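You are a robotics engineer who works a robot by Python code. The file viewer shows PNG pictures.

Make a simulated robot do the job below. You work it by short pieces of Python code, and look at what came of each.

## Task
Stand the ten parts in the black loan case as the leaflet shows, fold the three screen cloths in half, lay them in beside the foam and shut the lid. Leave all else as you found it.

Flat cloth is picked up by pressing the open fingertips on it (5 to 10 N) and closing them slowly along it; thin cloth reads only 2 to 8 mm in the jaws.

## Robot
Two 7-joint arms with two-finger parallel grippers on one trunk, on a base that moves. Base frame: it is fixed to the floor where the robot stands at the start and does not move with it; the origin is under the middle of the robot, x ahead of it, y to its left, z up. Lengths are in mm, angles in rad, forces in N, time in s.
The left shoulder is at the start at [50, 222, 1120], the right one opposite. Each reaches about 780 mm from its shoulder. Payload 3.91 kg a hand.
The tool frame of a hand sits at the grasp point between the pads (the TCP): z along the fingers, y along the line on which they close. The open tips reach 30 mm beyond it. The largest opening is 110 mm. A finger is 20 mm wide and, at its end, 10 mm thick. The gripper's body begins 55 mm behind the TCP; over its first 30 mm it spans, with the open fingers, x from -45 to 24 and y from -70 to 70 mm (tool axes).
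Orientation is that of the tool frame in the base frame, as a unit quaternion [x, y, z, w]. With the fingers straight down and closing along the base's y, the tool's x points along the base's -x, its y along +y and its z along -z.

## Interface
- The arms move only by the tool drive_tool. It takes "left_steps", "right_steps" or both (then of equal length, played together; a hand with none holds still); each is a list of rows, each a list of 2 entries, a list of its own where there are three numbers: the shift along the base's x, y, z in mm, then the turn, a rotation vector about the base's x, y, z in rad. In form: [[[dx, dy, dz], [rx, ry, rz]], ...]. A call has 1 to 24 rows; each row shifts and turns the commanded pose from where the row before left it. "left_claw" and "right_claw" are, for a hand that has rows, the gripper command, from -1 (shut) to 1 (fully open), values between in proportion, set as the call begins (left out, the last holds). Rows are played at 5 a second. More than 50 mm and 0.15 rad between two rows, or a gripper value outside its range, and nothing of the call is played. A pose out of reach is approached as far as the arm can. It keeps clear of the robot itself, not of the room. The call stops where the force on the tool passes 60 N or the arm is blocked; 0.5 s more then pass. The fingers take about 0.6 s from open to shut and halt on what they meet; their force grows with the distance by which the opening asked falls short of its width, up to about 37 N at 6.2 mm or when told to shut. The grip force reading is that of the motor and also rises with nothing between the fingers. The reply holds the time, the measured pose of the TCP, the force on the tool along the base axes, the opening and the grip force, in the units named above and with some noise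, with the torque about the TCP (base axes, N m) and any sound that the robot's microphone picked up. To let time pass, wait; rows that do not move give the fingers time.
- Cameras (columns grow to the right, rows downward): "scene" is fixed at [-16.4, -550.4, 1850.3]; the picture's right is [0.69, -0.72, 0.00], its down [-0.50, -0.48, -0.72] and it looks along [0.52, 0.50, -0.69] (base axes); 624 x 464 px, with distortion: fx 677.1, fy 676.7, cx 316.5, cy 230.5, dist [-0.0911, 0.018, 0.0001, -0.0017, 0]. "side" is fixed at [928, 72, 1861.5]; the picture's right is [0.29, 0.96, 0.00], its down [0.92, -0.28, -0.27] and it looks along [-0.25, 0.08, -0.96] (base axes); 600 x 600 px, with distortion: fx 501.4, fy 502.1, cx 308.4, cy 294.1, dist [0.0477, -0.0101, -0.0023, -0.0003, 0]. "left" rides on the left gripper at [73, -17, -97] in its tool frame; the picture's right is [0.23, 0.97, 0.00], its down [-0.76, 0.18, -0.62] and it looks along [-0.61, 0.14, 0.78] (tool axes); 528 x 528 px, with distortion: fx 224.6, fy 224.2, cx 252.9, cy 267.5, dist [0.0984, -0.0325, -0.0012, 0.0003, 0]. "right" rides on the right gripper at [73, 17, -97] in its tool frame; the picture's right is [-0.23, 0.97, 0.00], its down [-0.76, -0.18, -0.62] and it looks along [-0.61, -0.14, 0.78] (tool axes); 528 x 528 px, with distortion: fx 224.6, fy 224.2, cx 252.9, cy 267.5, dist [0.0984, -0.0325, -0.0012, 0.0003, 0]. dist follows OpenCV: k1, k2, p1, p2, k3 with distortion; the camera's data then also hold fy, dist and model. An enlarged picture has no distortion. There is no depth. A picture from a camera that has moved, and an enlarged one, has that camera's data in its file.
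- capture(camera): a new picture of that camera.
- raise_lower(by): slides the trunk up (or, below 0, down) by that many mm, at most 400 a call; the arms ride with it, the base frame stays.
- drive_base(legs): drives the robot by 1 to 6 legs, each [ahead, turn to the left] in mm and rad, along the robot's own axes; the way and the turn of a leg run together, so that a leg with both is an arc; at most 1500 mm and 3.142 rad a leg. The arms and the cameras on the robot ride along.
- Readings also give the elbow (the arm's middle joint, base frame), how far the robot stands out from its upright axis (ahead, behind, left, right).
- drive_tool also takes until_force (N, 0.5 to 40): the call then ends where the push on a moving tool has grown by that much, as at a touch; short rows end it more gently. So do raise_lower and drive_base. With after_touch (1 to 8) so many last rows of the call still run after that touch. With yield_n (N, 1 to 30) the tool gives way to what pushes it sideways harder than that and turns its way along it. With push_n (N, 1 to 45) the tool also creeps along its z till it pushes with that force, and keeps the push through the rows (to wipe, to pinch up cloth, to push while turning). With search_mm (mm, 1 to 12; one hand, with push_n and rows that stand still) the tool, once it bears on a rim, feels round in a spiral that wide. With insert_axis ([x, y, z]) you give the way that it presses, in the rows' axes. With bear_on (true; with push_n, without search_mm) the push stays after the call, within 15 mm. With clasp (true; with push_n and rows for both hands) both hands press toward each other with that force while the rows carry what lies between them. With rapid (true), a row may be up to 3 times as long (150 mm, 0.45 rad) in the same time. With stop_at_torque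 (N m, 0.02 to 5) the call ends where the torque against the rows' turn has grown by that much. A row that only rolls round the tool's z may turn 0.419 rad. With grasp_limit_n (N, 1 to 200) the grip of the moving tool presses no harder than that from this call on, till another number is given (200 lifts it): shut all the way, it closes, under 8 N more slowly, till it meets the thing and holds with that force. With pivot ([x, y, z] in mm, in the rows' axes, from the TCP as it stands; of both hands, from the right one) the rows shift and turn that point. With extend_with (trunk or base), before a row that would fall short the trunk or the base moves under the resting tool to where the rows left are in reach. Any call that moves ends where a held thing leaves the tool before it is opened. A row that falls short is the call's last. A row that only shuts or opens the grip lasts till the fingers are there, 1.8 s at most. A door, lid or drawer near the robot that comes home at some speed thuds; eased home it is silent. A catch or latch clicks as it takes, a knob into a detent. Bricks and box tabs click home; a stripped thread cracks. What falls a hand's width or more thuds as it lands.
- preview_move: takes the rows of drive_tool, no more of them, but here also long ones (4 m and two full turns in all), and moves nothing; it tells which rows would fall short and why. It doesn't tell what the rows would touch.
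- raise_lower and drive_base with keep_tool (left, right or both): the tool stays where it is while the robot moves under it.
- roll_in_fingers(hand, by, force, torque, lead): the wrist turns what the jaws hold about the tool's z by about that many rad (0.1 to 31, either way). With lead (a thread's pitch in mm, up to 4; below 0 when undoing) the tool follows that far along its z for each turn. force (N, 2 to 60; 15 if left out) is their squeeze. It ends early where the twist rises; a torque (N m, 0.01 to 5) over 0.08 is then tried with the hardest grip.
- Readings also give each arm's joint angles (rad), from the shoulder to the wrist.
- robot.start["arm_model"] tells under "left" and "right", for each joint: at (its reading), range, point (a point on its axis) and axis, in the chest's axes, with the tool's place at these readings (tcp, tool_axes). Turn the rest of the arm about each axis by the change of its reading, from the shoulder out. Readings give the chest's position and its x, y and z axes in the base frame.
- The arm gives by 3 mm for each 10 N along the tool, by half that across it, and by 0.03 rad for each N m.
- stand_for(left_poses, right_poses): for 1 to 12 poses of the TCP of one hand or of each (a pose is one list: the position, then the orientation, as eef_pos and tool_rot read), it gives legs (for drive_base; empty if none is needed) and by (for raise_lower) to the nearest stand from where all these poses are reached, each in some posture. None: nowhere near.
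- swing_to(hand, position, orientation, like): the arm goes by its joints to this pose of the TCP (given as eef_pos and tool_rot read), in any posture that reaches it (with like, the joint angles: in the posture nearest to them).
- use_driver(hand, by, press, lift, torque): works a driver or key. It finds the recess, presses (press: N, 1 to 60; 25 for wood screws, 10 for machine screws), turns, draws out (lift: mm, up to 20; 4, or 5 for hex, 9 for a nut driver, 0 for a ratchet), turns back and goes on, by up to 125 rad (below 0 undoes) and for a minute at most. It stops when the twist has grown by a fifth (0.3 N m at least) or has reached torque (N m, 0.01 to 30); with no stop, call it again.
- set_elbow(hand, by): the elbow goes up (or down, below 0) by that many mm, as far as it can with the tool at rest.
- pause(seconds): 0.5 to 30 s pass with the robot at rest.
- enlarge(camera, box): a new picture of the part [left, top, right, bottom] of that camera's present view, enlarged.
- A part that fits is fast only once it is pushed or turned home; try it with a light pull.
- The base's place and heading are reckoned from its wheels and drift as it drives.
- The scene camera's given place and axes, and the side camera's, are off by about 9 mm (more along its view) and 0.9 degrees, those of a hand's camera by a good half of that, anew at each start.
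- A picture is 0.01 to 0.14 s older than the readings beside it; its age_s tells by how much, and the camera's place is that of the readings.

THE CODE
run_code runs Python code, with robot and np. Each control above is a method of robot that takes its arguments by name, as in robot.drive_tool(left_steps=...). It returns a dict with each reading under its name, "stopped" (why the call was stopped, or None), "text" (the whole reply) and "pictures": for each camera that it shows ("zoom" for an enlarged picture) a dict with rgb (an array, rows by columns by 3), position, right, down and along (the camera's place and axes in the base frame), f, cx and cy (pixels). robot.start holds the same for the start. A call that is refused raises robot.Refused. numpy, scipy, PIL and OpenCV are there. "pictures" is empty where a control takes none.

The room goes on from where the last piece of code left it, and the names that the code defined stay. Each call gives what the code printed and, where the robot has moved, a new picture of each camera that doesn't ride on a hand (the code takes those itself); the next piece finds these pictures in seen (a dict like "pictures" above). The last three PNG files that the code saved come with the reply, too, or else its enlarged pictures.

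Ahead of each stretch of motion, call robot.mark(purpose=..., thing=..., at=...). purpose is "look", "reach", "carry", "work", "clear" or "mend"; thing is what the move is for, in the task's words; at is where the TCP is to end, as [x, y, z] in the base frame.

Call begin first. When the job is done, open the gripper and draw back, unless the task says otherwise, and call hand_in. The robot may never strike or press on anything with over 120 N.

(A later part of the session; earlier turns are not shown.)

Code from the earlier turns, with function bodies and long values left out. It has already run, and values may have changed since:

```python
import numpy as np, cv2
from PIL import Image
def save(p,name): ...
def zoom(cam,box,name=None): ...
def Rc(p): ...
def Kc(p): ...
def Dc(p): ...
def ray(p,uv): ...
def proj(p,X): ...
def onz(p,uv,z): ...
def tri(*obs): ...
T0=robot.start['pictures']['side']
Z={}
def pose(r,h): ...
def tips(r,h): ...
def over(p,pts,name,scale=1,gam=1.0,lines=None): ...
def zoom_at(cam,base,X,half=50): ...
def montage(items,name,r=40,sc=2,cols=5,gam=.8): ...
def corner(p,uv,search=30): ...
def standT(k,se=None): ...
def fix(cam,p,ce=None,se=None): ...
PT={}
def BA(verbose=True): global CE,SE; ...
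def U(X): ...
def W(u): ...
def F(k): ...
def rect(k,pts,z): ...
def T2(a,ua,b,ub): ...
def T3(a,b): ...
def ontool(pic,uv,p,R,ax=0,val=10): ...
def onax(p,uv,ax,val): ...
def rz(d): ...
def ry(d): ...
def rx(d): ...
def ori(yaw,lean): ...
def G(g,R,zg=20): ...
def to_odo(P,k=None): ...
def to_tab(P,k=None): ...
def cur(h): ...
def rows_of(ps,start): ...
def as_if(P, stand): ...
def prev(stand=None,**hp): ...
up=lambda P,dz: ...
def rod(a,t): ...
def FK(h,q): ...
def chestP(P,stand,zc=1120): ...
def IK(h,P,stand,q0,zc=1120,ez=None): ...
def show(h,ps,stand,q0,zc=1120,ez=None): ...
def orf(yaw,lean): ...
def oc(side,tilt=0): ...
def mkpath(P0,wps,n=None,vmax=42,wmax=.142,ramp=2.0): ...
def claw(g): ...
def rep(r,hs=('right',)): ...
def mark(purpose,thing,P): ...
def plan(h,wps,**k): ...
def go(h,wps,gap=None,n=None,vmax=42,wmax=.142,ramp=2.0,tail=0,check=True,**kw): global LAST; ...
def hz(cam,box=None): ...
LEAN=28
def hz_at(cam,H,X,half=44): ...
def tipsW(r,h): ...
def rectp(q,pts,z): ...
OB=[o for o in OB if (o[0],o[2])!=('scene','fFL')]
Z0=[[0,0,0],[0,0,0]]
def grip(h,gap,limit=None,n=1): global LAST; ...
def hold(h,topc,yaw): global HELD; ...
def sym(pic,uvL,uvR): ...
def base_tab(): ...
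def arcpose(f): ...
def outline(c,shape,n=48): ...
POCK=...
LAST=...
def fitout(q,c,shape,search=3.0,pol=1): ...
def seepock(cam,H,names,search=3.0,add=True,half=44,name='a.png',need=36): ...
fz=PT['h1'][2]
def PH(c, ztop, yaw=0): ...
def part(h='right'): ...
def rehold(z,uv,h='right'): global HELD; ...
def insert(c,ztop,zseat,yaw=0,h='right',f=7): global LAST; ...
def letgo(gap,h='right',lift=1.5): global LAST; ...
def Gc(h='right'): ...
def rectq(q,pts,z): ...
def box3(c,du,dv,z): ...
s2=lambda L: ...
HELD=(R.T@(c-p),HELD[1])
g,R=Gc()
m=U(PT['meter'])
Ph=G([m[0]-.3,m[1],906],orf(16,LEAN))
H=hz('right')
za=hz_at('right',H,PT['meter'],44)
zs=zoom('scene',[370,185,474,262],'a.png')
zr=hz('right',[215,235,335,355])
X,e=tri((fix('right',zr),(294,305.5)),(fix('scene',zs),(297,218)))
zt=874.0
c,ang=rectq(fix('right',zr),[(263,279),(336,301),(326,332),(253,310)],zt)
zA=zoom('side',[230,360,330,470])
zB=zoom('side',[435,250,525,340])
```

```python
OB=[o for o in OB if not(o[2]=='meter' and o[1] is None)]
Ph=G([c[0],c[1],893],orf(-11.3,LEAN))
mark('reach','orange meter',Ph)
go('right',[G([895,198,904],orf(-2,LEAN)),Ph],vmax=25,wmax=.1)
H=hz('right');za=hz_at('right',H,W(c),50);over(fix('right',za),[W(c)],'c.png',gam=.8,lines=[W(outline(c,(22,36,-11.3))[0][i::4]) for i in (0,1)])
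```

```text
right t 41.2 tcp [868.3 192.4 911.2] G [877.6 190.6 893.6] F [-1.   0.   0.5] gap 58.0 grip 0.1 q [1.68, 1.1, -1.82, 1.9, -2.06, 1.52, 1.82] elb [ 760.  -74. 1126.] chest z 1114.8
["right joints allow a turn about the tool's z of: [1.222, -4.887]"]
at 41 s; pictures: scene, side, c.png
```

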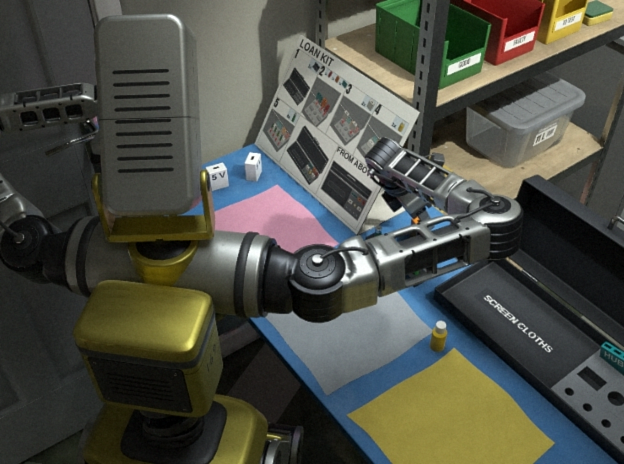

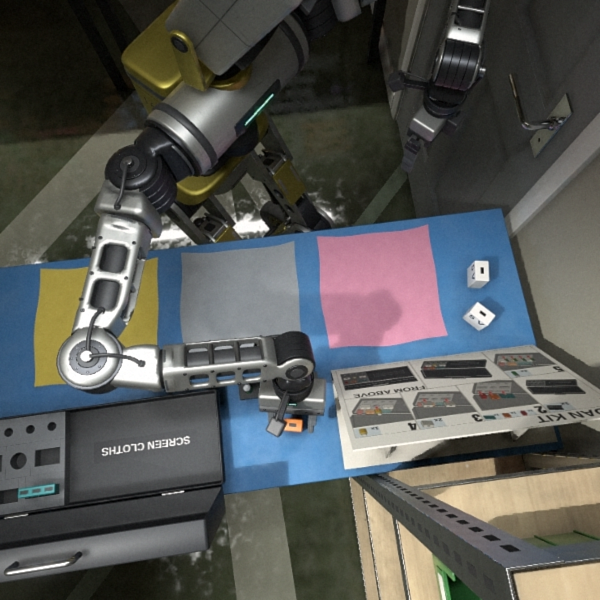

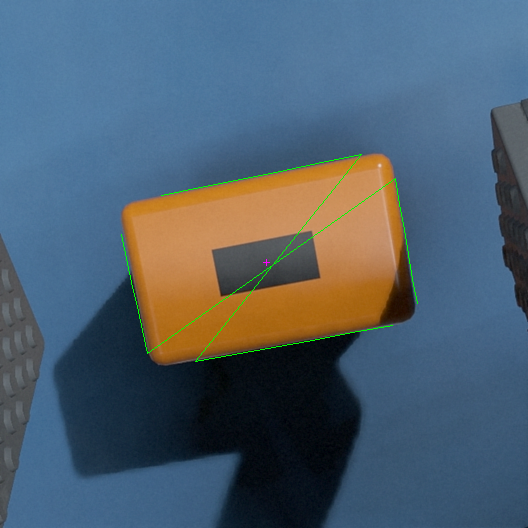

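```python
def seeport(c,yaw,shape=(6,13.2),h='right',name=None,search=1.5):
    H=hz(h);z=hz_at(h,H,W(c),50);q=fix(h,z);r=fitout(q,c,(*shape,yaw),search);print('port',r[0],np.round(r[1],2).tolist(),r[2])
    if name: over(q,W(outline(r[0],r[1])[0]),name,gam=.8)
    return r[0],r[1][2]
c,ang=seeport(c,-11.3)
Pg=G([c[0],c[1],zt-7],orf(-11.3,LEAN))
mark('reach','orange meter',Pg)
go('right',[Pg],vmax=14)
grip('right',0,limit=16)
c,ang=seeport(c,-11.3)
def handyaw(h='right'):
    R=cur(h)[1];y=R[:,1];return (np.degrees(np.arctan2(y[1],y[0]))+180)%180-90
print(handyaw());hold('right',c,handyaw())
DS=np.array([.3,-.9,0])   # the case's slide
k=U(PT['kmeter'])+DS;Ph=PH(k,912)
assert 33<LAST['right_finger_gap']<37
mark('carry','orange meter',Ph)
go('right',[PH(c+[2,-8,0],912,-11),PH([885,80],935,-7),PH([918,-260],942,0),PH(k+[-1,8,0],928),Ph]);print(part())
c,ang=seeport(part()[0],0,name='b.png')
H=hz('right');za=hz_at('right',H,W(part()[0]),110)
over(fix('right',za),[W(part()[0])],'c.png',gam=.7,scale=2,lines=[box3(U(PT[n])+DS,*POCK[n],fz) for n in('kmeter','kc1','kc2','khub','kcard')])
```

```text
port [877.3 191.  874. ] [6.16, 13.21, -11.64] 48
right t 42.5 tcp [867.7 192.9 884.8] G [876.9 191.1 867.1] F [-2.   0.6  3.4] gap 58.0 grip 0.1 q [1.66, 1.09, -1.88, 1.88, -2.08, 1.45, 1.86] elb [ 761.  -70. 1121.] chest z 1114.0
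["right joints allow a turn about the tool's z of: [1.222, -4.887]"]
right t 44.0 tcp [867.6 192.8 884.6] G [876.8 191.  866.9] F [-1.7  0.4  3.4] gap 35.2 grip 13.7 q [1.66, 1.09, -1.88, 1.88, -2.08, 1.45, 1.86] elb [ 761.  -70. 1121.] chest z 1114.0
["right joints allow a turn about the tool's z of: [1.222, -4.887]"]
port [877.2 191.2 874. ] [6.18, 13.22, -11.67] 48
-11.485340313393309
in hand [ 3.7 -0.3 13.9]
right t 47.9 tcp [ 923.1 -347.4  922.1] G [ 932.5 -347.5  904.4] F [-2.7  0.   2.1] gap 35.2 grip 13.7 q [1.91, 2.16, -1.68, 1.22, -1.73, 1.18, -0.16] elb [ 554. -282. 1068.] chest z 1119.6
["right joints allow a turn about the tool's z of: [3.142, -2.793]"]
(array([ 932.9, -347.2,  911.5]), [-0.47, -0.18, -0.41])
port [ 932.9 -347.1  911.5] [6.21, 13.25, -0.54] 48
at 48 s; pictures: scene, side, b.png, c.png
```

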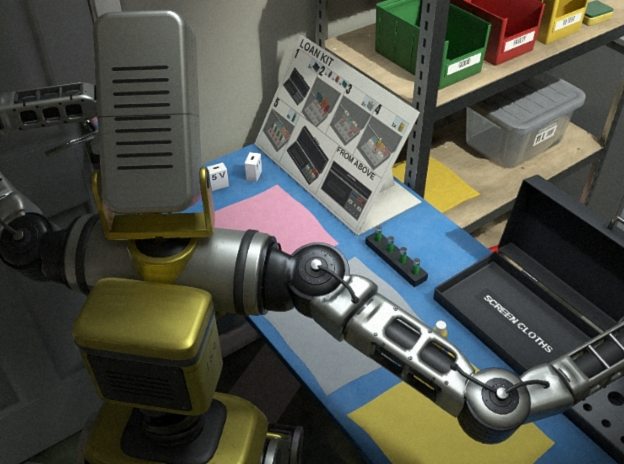

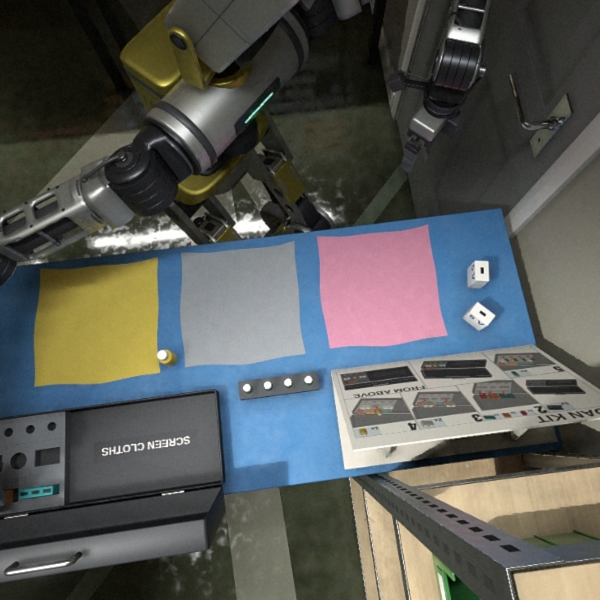

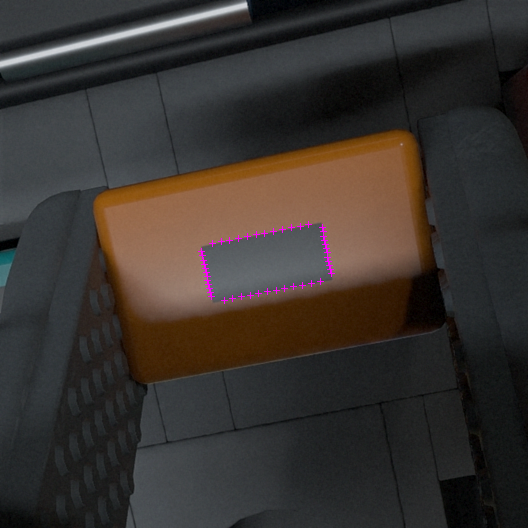

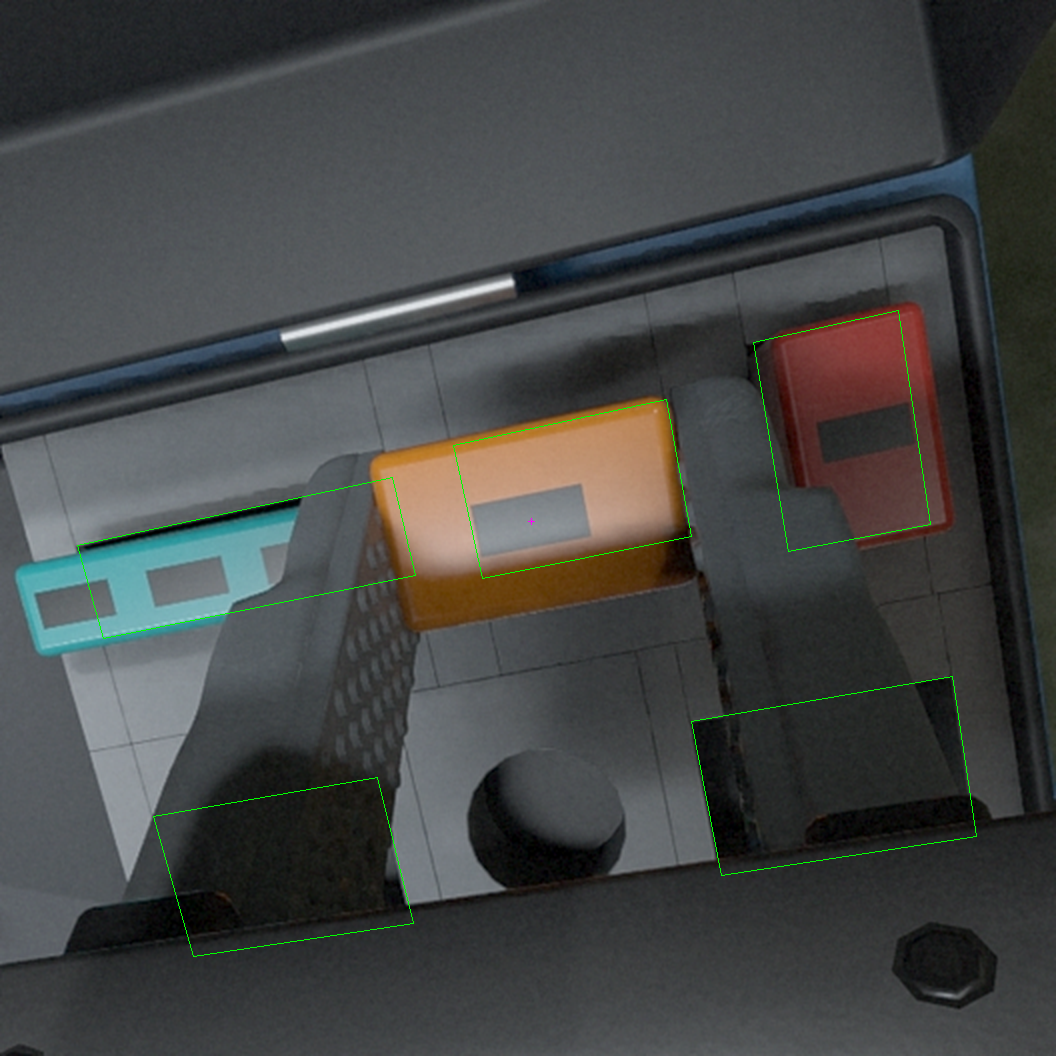

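```python
mark('carry','orange meter',PH(k,878))
insert(k+[-.1,-.1,0],902,877.8,yaw=.1)
```

```text
right t 49.9 tcp [ 923.5 -347.1  888.6] G [ 932.8 -346.9  870.9] F [-2.7 -0.1  6. ] gap 35.2 grip 13.8 q [1.95, 2.17, -1.8, 1.18, -1.69, 1.1, -0.21] elb [ 554. -280. 1060.] chest z 1119.6
["right joints allow a turn about the tool's z of: [3.316, -2.793]"]
(array([ 933.2, -346.7,  878. ]), [0.14, -0.11, 0.46])
at 50 s; pictures: scene, side
```

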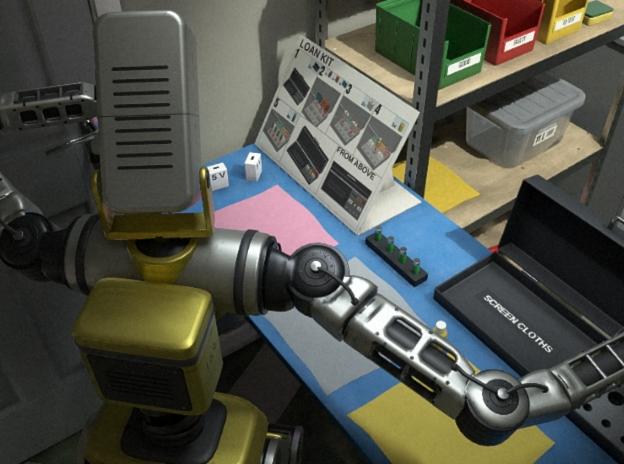

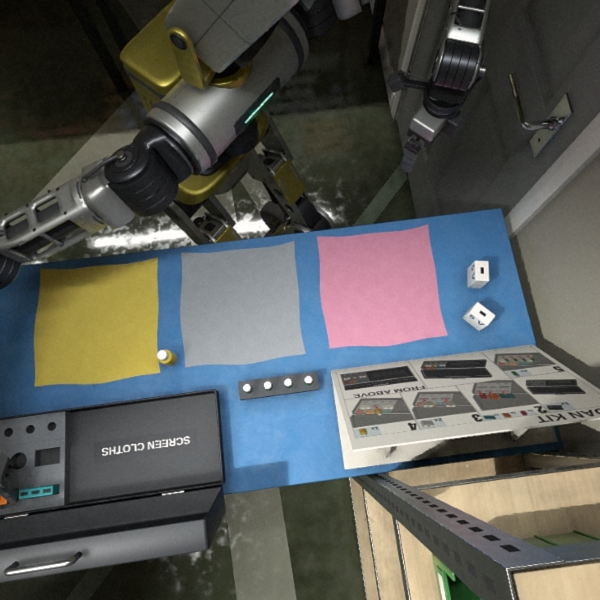

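```python
g,R=Gc();mark('clear','orange meter',G(g+[0,0,32],R))
LAST=robot.drive_tool(right_steps=[Z0,Z0,[[0,0,5],[0,0,0]],[[0,0,12],[0,0,0]],[[0,0,15],[0,0,0]]],right_claw=claw(40));rep(LAST)
H=hz('right');za=hz_at('right',H,PT['kmeter'],120);over(fix('right',za),None,'a.png',gam=.7)
cB=U(PT['chgB']);cA=U(PT['chgA']);print(cA,cB)
Ph=G([cB[0],cB[1],903],orf(42.1,LEAN))
wp=[G((880,-200,935),orf(3,LEAN)),G((810,80,940),orf(15,LEAN)),G((745,380,940),orf(33,LEAN)),G((715,560,922),orf(41,LEAN)),Ph]
rows=plan('right',wp,vmax=48.5);print(len(rows),robot.preview_move(right_steps=rows)['text'])
```

```text
right t 51.6 tcp [ 923.1 -347.3  919.8] G [ 932.4 -347.1  902.1] F [-3.1 -0.4  0.2] gap 40.2 grip 0.0 q [1.91, 2.16, -1.69, 1.21, -1.71, 1.18, -0.19] elb [ 555. -281. 1068.] chest z 1119.9
["right joints allow a turn about the tool's z of: [3.316, -2.793]"]
[622.9 613.7 872.3] [712.2 594.8 872.3]
23 every row is in reach
at 52 s; pictures: scene, side, a.png
```

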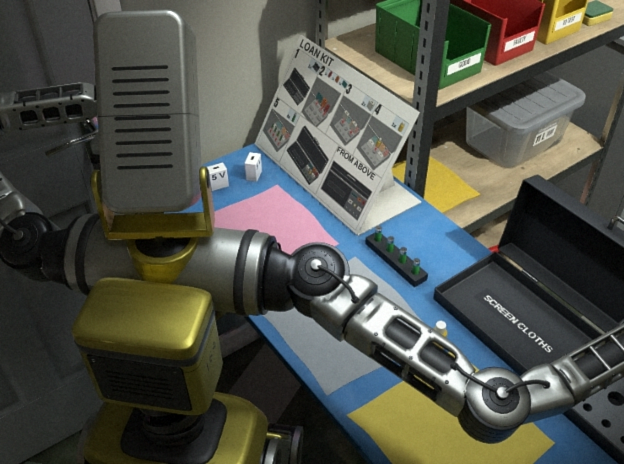

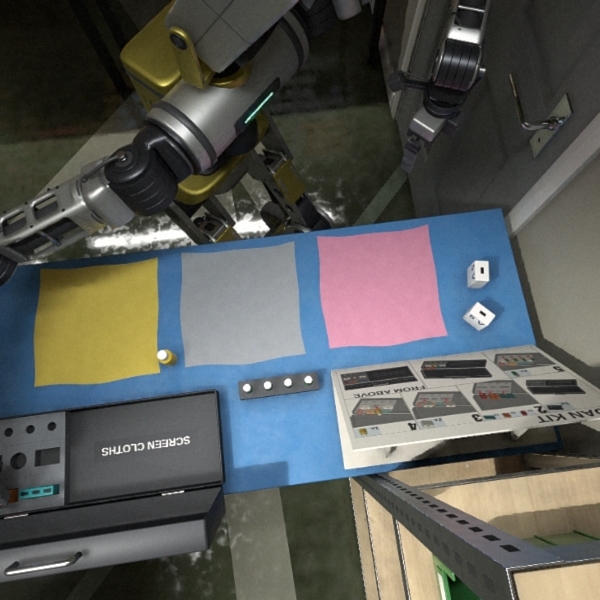

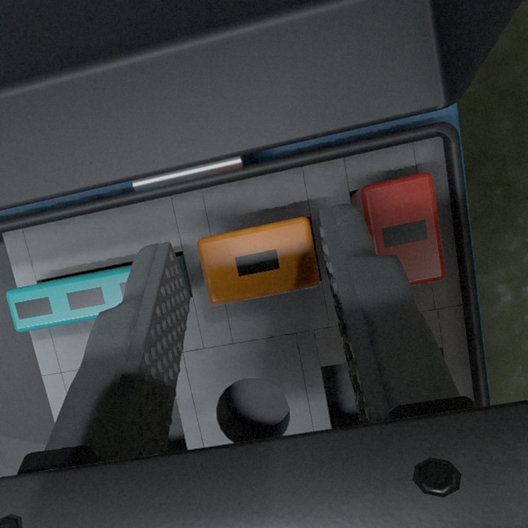

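```python
mark('reach','white charger',Ph)
go('right',wp,gap=52,vmax=48.5)
H=hz('right');over(fix('right',H),[PT[n] for n in('chgA','chgB','p3')],'a.png',scale=1,gam=.7)
c,ang=seeport(cB,42.2+90,name='b.png',search=3)
```

```text
right t 56.7 tcp [705.2 588.2 920.5] G [712.1 594.4 902.8] F [-4.4  0.3  0.6] gap 52.2 grip 0.1 q [1.57, -0.09, -1.7, 0.8, -1.9, 1.2, 1.03] elb [ 647.  242. 1115.] chest z 1118.8
["right joints allow a turn about the tool's z of: [2.094, -4.014]"]
port [710.7 594.7 872.3] [6.0, 13.22, 132.09] 48
at 57 s; pictures: scene, side, a.png, b.png
```

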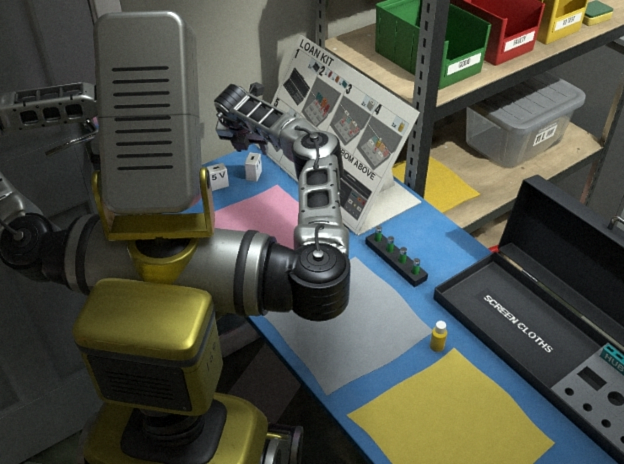

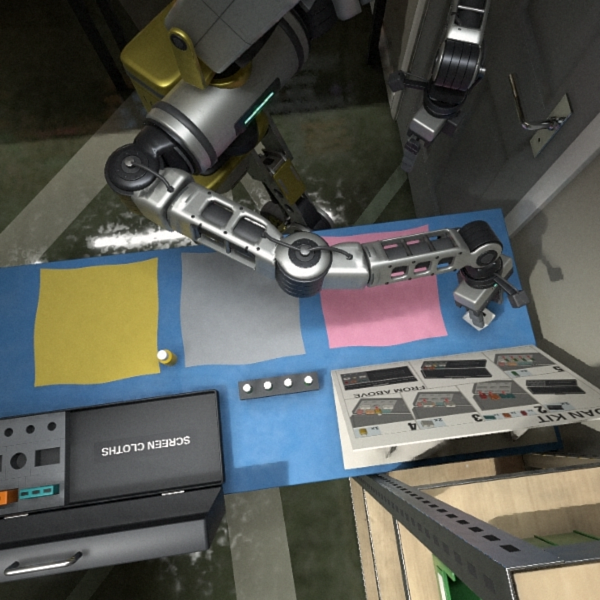

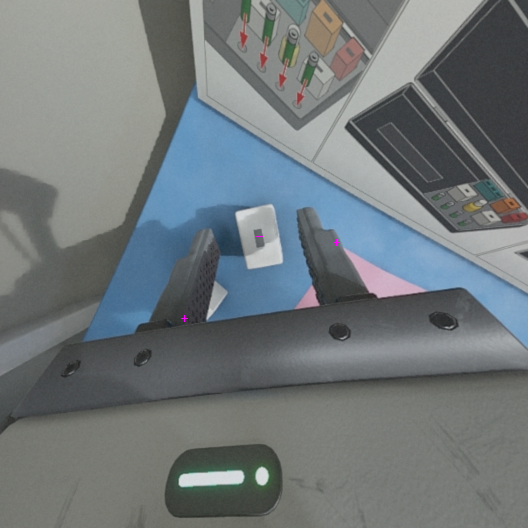

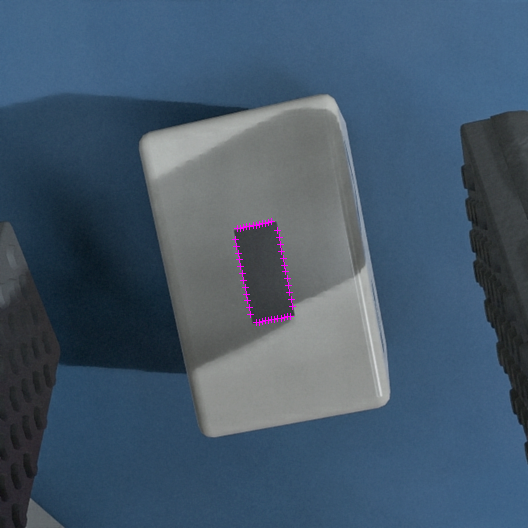

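```python
zt=cB[2]
Pg=G([c[0],c[1],zt-9],orf(42.1,LEAN))
mark('reach','white charger',Pg)
go('right',[Pg],vmax=16)
grip('right',0,limit=16)
assert 25<LAST['right_finger_gap']<29
c,ang=seeport(c,132.1);print(handyaw());hold('right',c,handyaw()+90)
k=U(PT['kc2'])+DS;Ph=PH(k,912)
wp=[PH(c+[0,-12,0],915,130),PH([745,400],952,113),PH([805,100],955,70),PH([855,-220],950,18),PH(k+[-2,22,0],935,2),Ph]
rows=plan('right',wp,vmax=49.5,wmax=.148,ramp=1.2);print(len(rows))
```

```text
right t 58.1 tcp [703.4 588.5 880.6] G [710.3 594.8 862.9] F [-3.  -0.4  2.3] gap 52.2 grip 0.1 q [1.5, -0.11, -1.74, 0.76, -1.93, 1.14, 1.05] elb [ 642.  244. 1094.] chest z 1118.8
["right joints allow a turn about the tool's z of: [1.92, -4.014]"]
right t 59.9 tcp [703.6 588.2 881.4] G [710.7 594.6 863.8] F [-3.3  1.1  1.8] gap 27.5 grip 14.9 q [1.5, -0.1, -1.74, 0.78, -1.94, 1.13, 1.06] elb [ 644.  243. 1094.] chest z 1118.8
["right joints allow a turn about the tool's z of: [1.92, -4.014]"]
port [710.2 595.1 872.3] [6.0, 13.19, 131.82] 48
42.14815206920838
in hand [ 3.9 -0.7 12.5]
22
at 60 s; pictures: scene, side, 238_zoom.png
```

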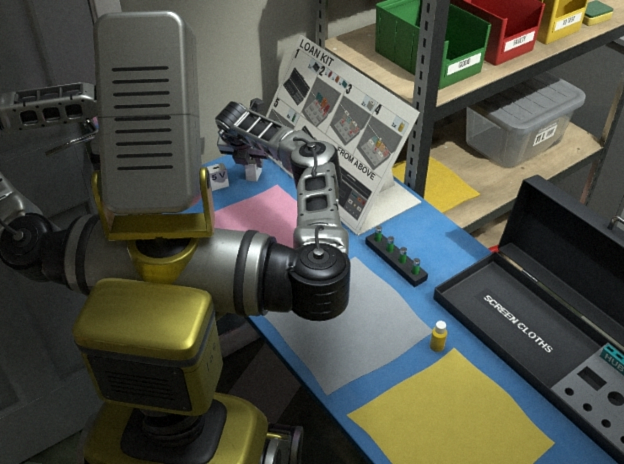

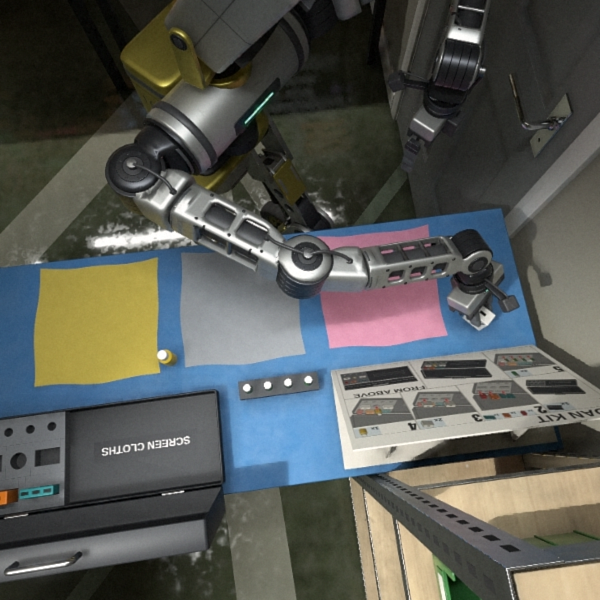

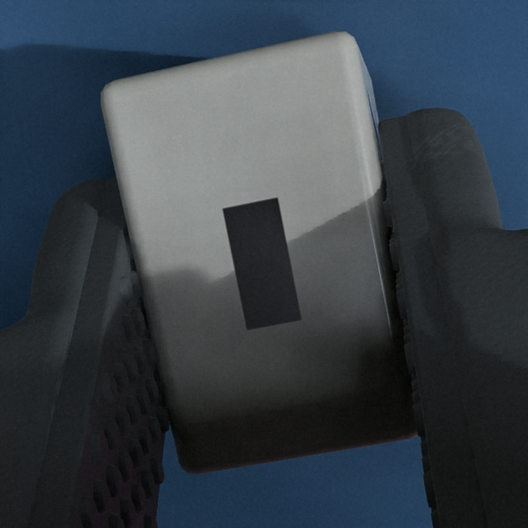

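```python
mark('carry','white charger',Ph)
go('right',wp,vmax=48,wmax=.148,ramp=2);print(part())
c,ang=seeport(part()[0],0,name='b.png')
H=hz('right');za=hz_at('right',H,W(part()[0]),130)
def circ(c,d,z): 
    P=outline(np.array([c[0],c[1],z]),(d,))[0];return W(np.r_[P,P[:1]])
def foamlines(): return [box3(U(PT[n])+DS,*POCK[n],fz) if len(POCK[n])>1 else circ(U(PT[n])+DS,POCK[n][0],fz) for n in POCK]
over(fix('right',za),[W(part()[0])],'c.png',gam=.7,scale=2,lines=foamlines())
seepock('right',H,['h4','h3','hb'],add=False)
```

```text
right t 65.2 tcp [ 871.9 -374.   920.7] G [ 872.  -383.4  903.1] F [-2.9 -0.6  2.8] gap 27.5 grip 14.4 q [1.67, 2.04, -1.71, 1.29, -2.09, 1.53, 1.63] elb [ 583. -275. 1107.] chest z 1120.5
["right joints allow a turn about the tool's z of: [1.396, -4.712]"]
(array([ 872.7, -383.4,  911.5]), [0.29, -0.11, 0.28])
port [ 871.8 -383.7  911.5] [6.0, 13.18, -0.01] 48
h4 d [0.71, -0.96] size [16.45] inl 48
h3 d [0.69, -1.05] size [16.45] inl 48
hb d [0.7, -1.01] size [30.02] inl 43
at 65 s; pictures: scene, side, b.png, c.png, a.png
```

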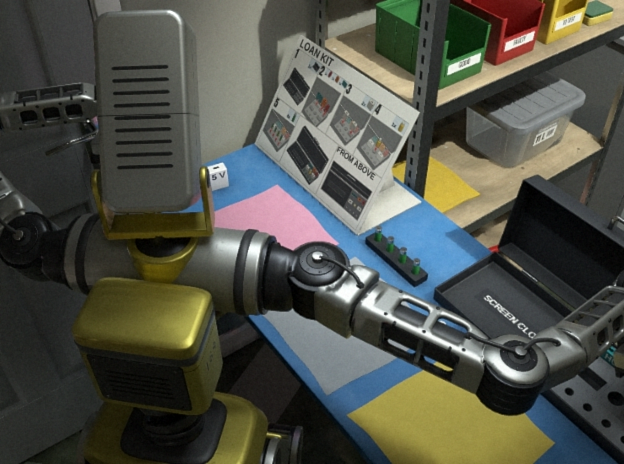

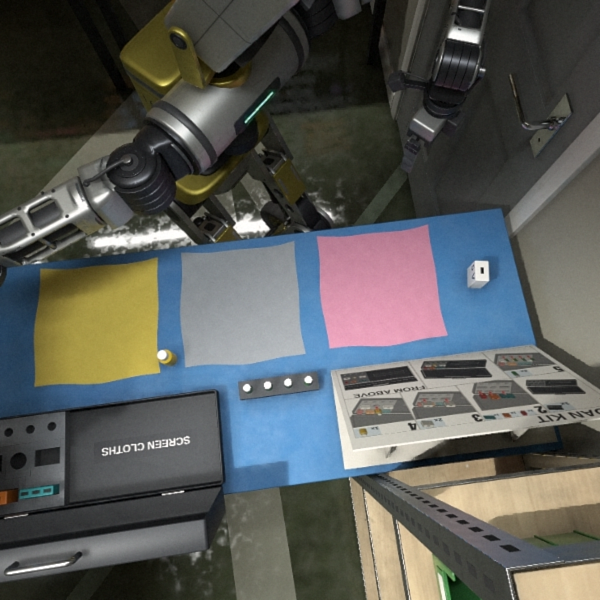

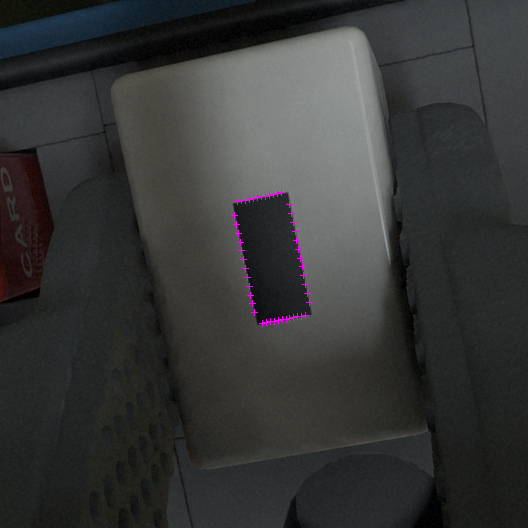

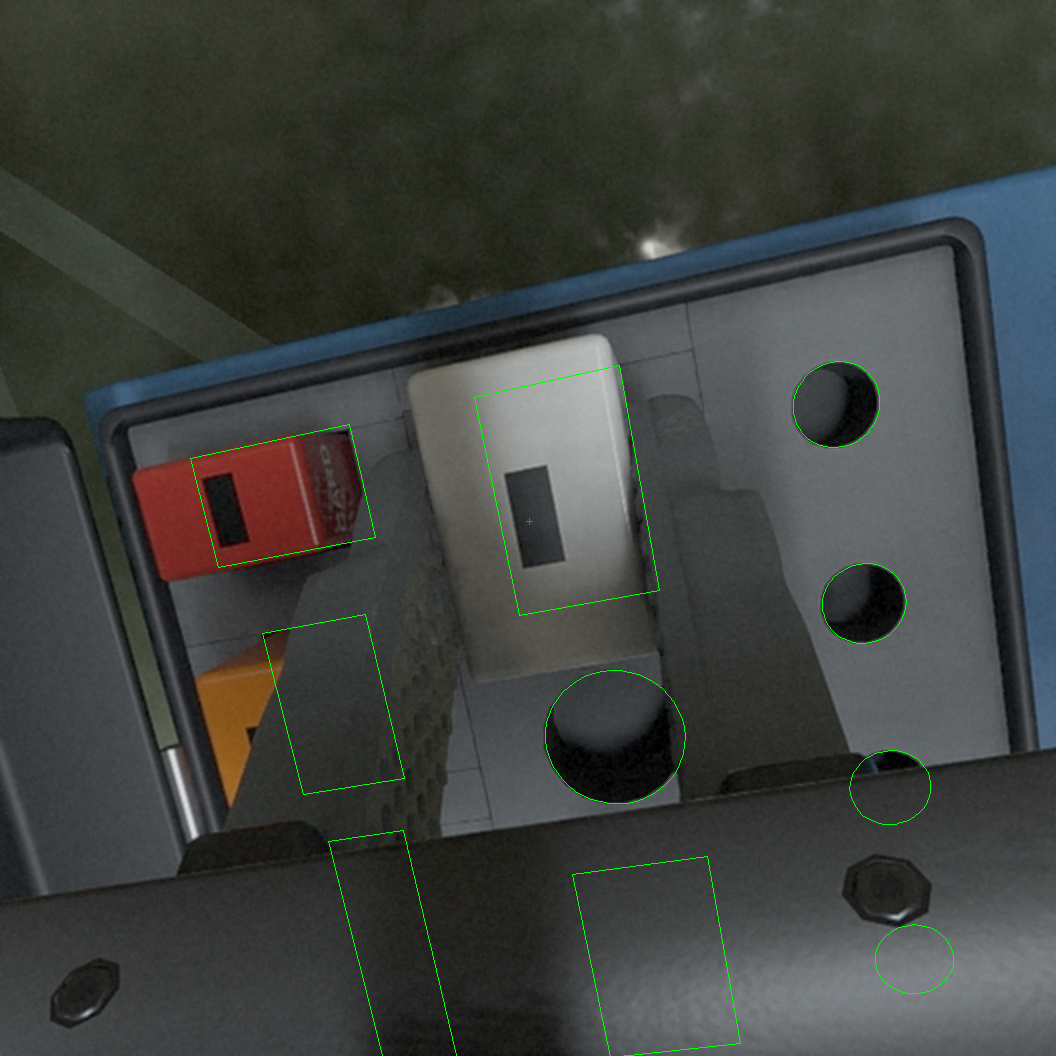

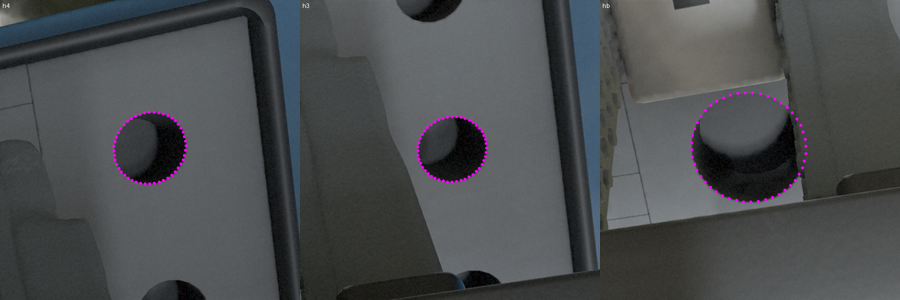

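```python
p,R=cur('right');HELD=(R.T@(c-p),HELD[1]);print(HELD[0])
k=U(PT['kc2'])+[.7,-1.0,0]
mark('carry','white charger',PH(k,876.3))
insert(k+[-.2,0,0],903,876.2,yaw=.15)
```

```text
[ 4.2  0.2 12.7]
right t 67.3 tcp [ 873.8 -372.9  885.7] G [ 873.8 -382.3  868.1] F [-2.4 -0.6  7.3] gap 27.5 grip 14.7 q [1.68, 2.01, -1.84, 1.26, -2.06, 1.43, 1.69] elb [ 591. -272. 1104.] chest z 1120.6
["right joints allow a turn about the tool's z of: [1.396, -4.712]"]
(array([ 873.6, -382.6,  876.5]), [0.21, -0.16, -0.21])
at 67 s; pictures: scene, side
```

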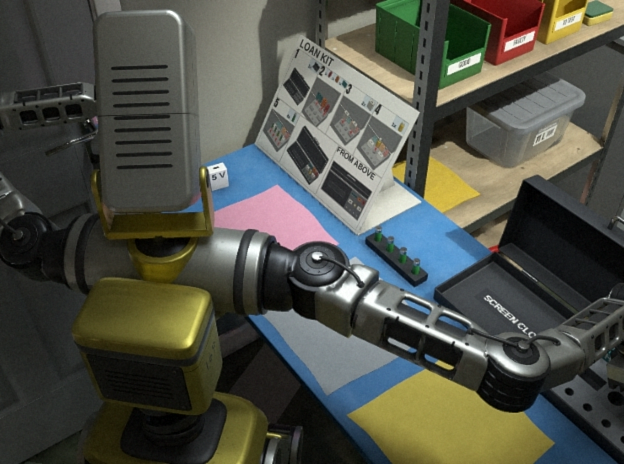

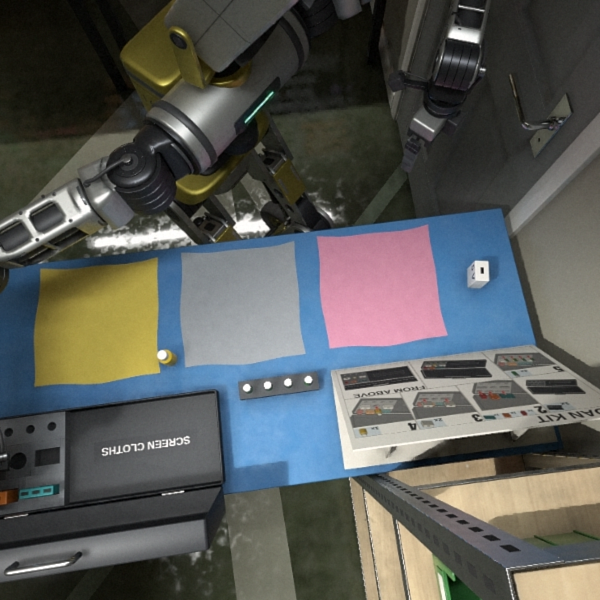

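```python
def release(thing,gap,rise=(5,12,15),h='right'):
    global LAST
    g,R=Gc(h);mark('clear',thing,G(g+[0,0,sum(rise)],R))
    LAST=robot.drive_tool(**{h+'_steps':[Z0,Z0]+[[[0,0,d],[0,0,0]] for d in rise],h+'_claw':claw(gap)});rep(LAST,(h,))
release('white charger',37,(5,14,18))
H=hz('right');za=hz_at('right',H,PT['kc2'],120);over(fix('right',za),None,'a.png',gam=.7)
Ph=G([cA[0],cA[1],903],orf(80,LEAN))
wp=[G((850,-200,935),orf(-61,LEAN)),G((805,70,942),orf(-16,LEAN)),G((725,350,940),orf(33,LEAN)),G((645,555,922),orf(69,LEAN)),Ph]
rows=plan('right',wp,vmax=49,wmax=.148,ramp=1.5);print(len(rows),robot.preview_move(right_steps=rows)['text'])
mark('reach','white charger',Ph)
go('right',wp,gap=66,vmax=49,wmax=.148,ramp=1.5)
c,ang=seeport(cA,80,name='b.png',search=3)
```

```text
right t 69.0 tcp [ 874.2 -372.7  921.5] G [ 874.2 -382.2  903.9] F [-3.5 -0.5  3.4] gap 37.5 grip 0.2 q [1.64, 2.03, -1.69, 1.28, -2.08, 1.54, 1.64] elb [ 586. -275. 1107.] chest z 1117.0
["right joints allow a turn about the tool's z of: [1.396, -4.712]"]
23 every row is in reach
right t 74.3 tcp [620.7 604.  920.4] G [622.4 613.3 902.8] F [-2.4  0.1  1.1] gap 65.5 grip 0.1 q [1.5, -0.04, -1.56, 1.0, -1.86, 1.1, 0.49] elb [ 659.  232. 1097.] chest z 1117.5
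["right joints allow a turn about the tool's z of: [2.618, -3.491]"]
port [621.4 613.3 872.3] [5.97, 13.17, 79.37] 48
at 74 s; pictures: scene, side, a.png, b.png
```

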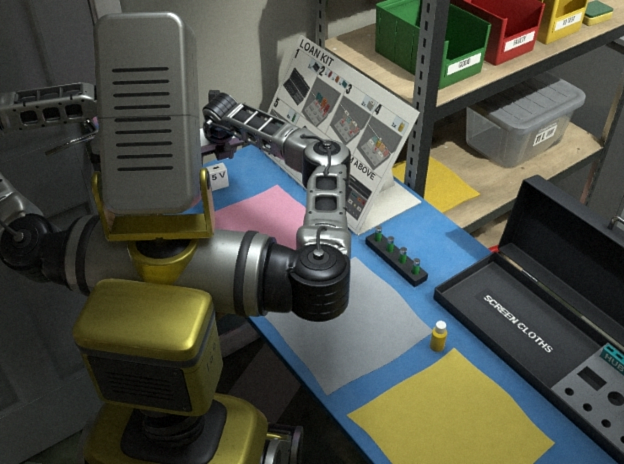

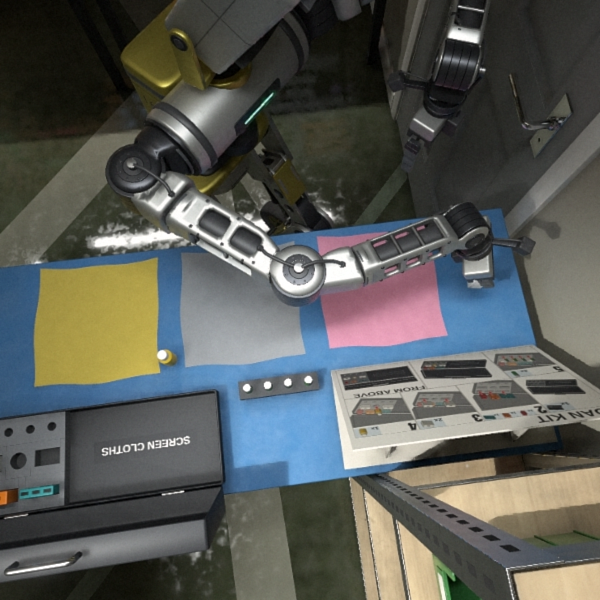

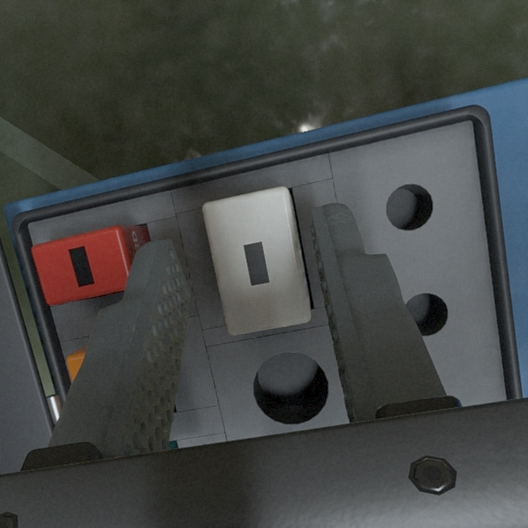

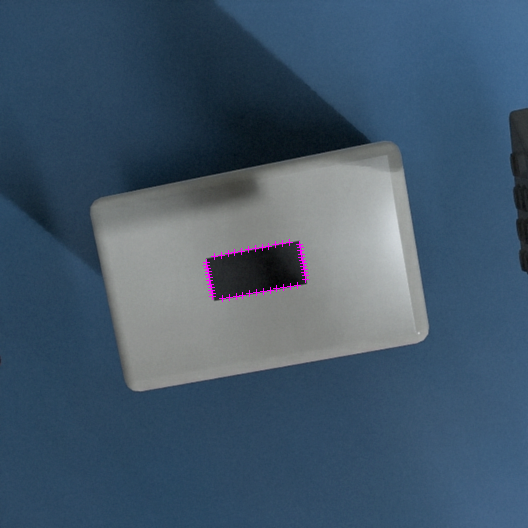

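```python
Pg=G([c[0],c[1],zt-9],orf(79.4,LEAN))
mark('reach','white charger',Pg)
go('right',[Pg],vmax=16)
grip('right',0,limit=16)
assert 41<LAST['right_finger_gap']<45
c,ang=seeport(c,79.4);print(handyaw());hold('right',c,handyaw())
k=U(PT['kc1'])+DS;Ph=PH(k,908)
wp=[PH(c+[3,-12,0],915,78),PH([715,400],952,55),PH([815,110],955,25),PH([865,-150],948,6),PH(k+[-1,18,0],930,1),Ph]
mark('carry','white charger',Ph)
go('right',wp,vmax=46);print(part())
c,ang=seeport(part()[0],0,name='b.png')
H=hz('right');za=hz_at('right',H,W(part()[0]),130)
over(fix('right',za),[W(part()[0])],'c.png',gam=.7,scale=2,lines=foamlines())
seepock('right',H,['h1','h2','hb'],add=False)
```

```text
right t 75.7 tcp [619.9 604.1 880.4] G [621.6 613.3 862.7] F [-1.2  1.4  1.9] gap 65.5 grip 0.0 q [1.44, -0.06, -1.6, 0.96, -1.9, 1.04, 0.49] elb [ 653.  234. 1077.] chest z 1117.5
["right joints allow a turn about the tool's z of: [2.618, -3.491]"]
right t 77.3 tcp [620.  604.  880.3] G [621.6 613.2 862.6] F [-1.2  1.5  2.1] gap 43.5 grip 14.3 q [1.44, -0.06, -1.6, 0.96, -1.9, 1.04, 0.49] elb [ 653.  234. 1077.] chest z 1117.5
["right joints allow a turn about the tool's z of: [2.618, -3.491]"]
port [620.8 613.3 872.3] [6.01, 13.18, 79.18] 48
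79.4420436458208
in hand [ 4.5 -0.9 11.4]
right t 82.6 tcp [ 863.1 -278.   916.5] G [ 872.4 -277.9  898.8] F [-1.9 -0.4  3.2] gap 43.5 grip 13.7 q [1.72, 2.38, -1.7, 1.72, -1.75, 1.08, 0.14] elb [ 486. -296. 1090.] chest z 1122.6
["right joints allow a turn about the tool's z of: [2.967, -3.142]"]
(array([ 872.4, -277.1,  908.5]), [0.16, -0.17, 0.04])
port [ 872.  -277.7  908.5] [6.04, 13.19, -0.08] 48
h1 d [0.22, -0.8] size [16.44] inl 48
h2 d [0.18, -0.21] size [15.07] inl 25
hb d [0.22, -0.88] size [30.02] inl 41
at 83 s; pictures: scene, side, b.png, c.png, a.png
```

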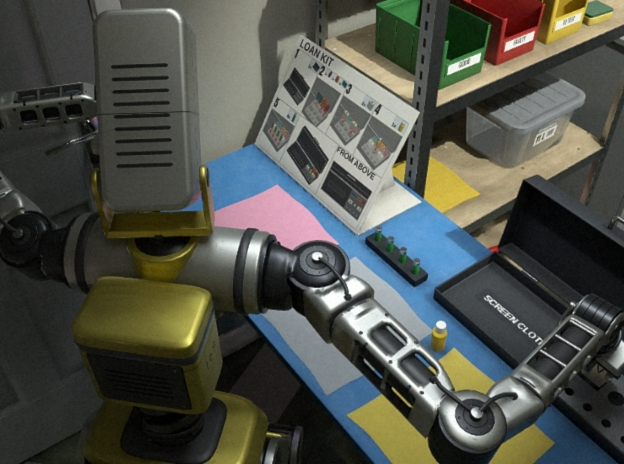

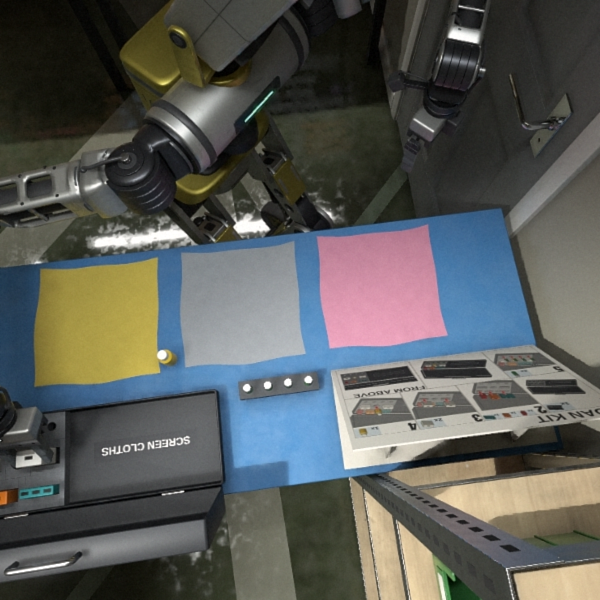

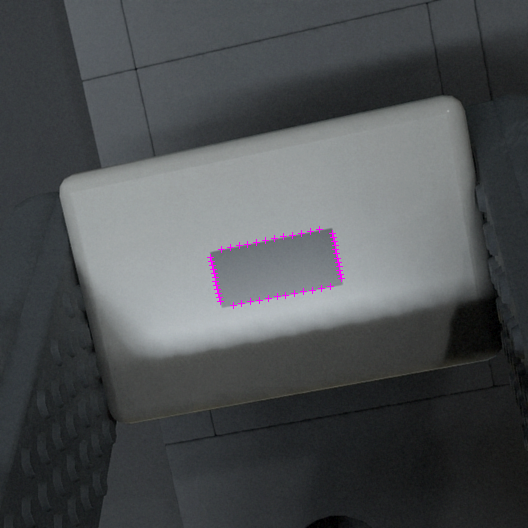

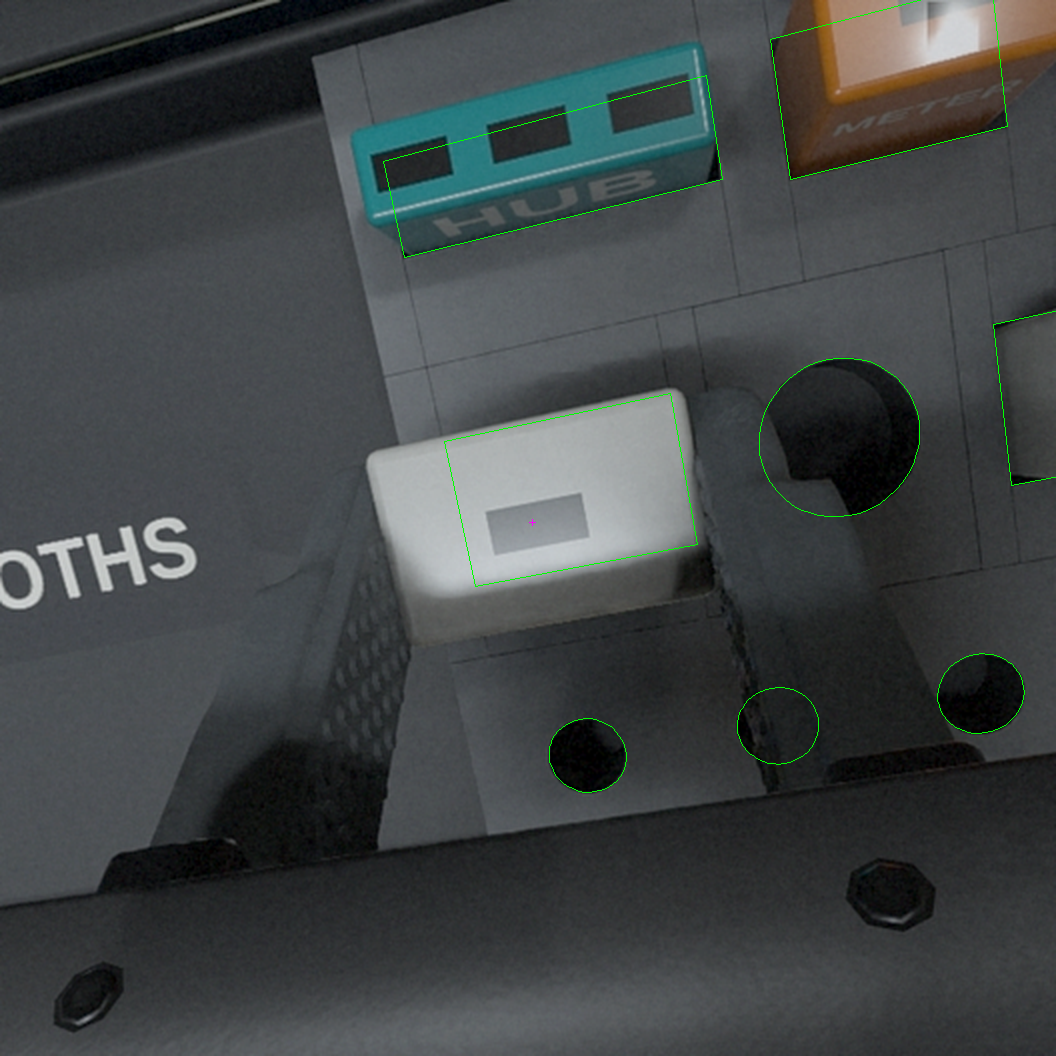

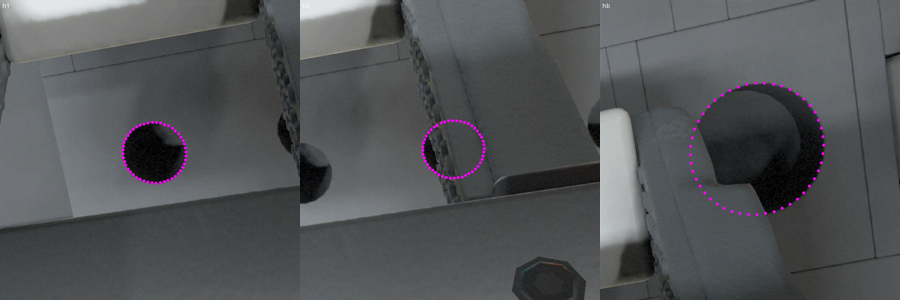

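```python
p,R=cur('right');HELD=(R.T@(c-p),HELD[1]);print(HELD[0])
k=U(PT['kc1'])+[.2,-.85,0]
mark('carry','white charger',PH(k,876.3))
insert(k+[-.3,-.3,0],902,876.2,yaw=0)
assert part()[0][2]<877.6
release('white charger',53,(5,14,18))
cb=U(PT['bottle']);print(cb)
Ph=G([cb[0],cb[1],912],orf(0,10))
mark('reach','yellow bottle',Ph)
go('right',[G((810,-160,925),orf(0,18)),G((730,-60,922),orf(0,11)),Ph],gap=50,vmax=38)
H=hz('right');za=hz_at('right',H,PT['bottle'],60);over(fix('right',za),[PT['bottle']],'c.png',gam=.8,lines=[circ(cb,18.5,cb[2]-1),circ(cb,28,866)])
```

```text
[ 4.2 -0.2 11.2]
right t 84.6 tcp [ 863.9 -277.   884.6] G [ 873.2 -277.1  866.9] F [-3.3 -2.4  6.9] gap 43.5 grip 14.7 q [1.74, 2.37, -1.81, 1.7, -1.78, 0.99, 0.16] elb [ 489. -295. 1085.] chest z 1122.7
["right joints allow a turn about the tool's z of: [2.967, -3.142]"]
(array([ 872.9, -276.9,  876.6]), [-0.3, 0.05, -0.07])
right t 86.7 tcp [ 863.9 -277.1  919.4] G [ 873.2 -277.2  901.7] F [-2.1 -0.1  1.9] gap 53.5 grip 0.1 q [1.68, 2.37, -1.69, 1.72, -1.74, 1.06, 0.16] elb [ 488. -296. 1098.] chest z 1122.6
["right joints allow a turn about the tool's z of: [2.967, -3.142]"]
[714.6 -44.9 883.2]
Traceback (most recent call last):
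  File "code53", line 11, in <module>
    go('right',[G((810,-160,925),orf(0,18)),G((730,-60,922),orf(0,11)),Ph],gap=50,vmax=38)
    ~~^^^^^^^^^^^^^^^^^^^^^^^^^^^^^^^^^^^^^^^^^^^^^^^^^^^^^^^^^^^^^^^^^^^^^^^^^^^^^^^^^^^^
  File "code23", line 31, in go
    assert 'every row is in reach' in t,t
           ^^^^^^^^^^^^^^^^^^^^^^^^^^^^
AssertionError: right hand would fall short: row 10 (row 10: joint 4 at its end (1 is at the shoulder); short by 11.0 mm and 0.0 rad; the last pose is in reach with the trunk moved by -100.0 mm; with extend_with the robot looks for a place from which the rows are in reach)
at 87 s; pictures: scene, side
```

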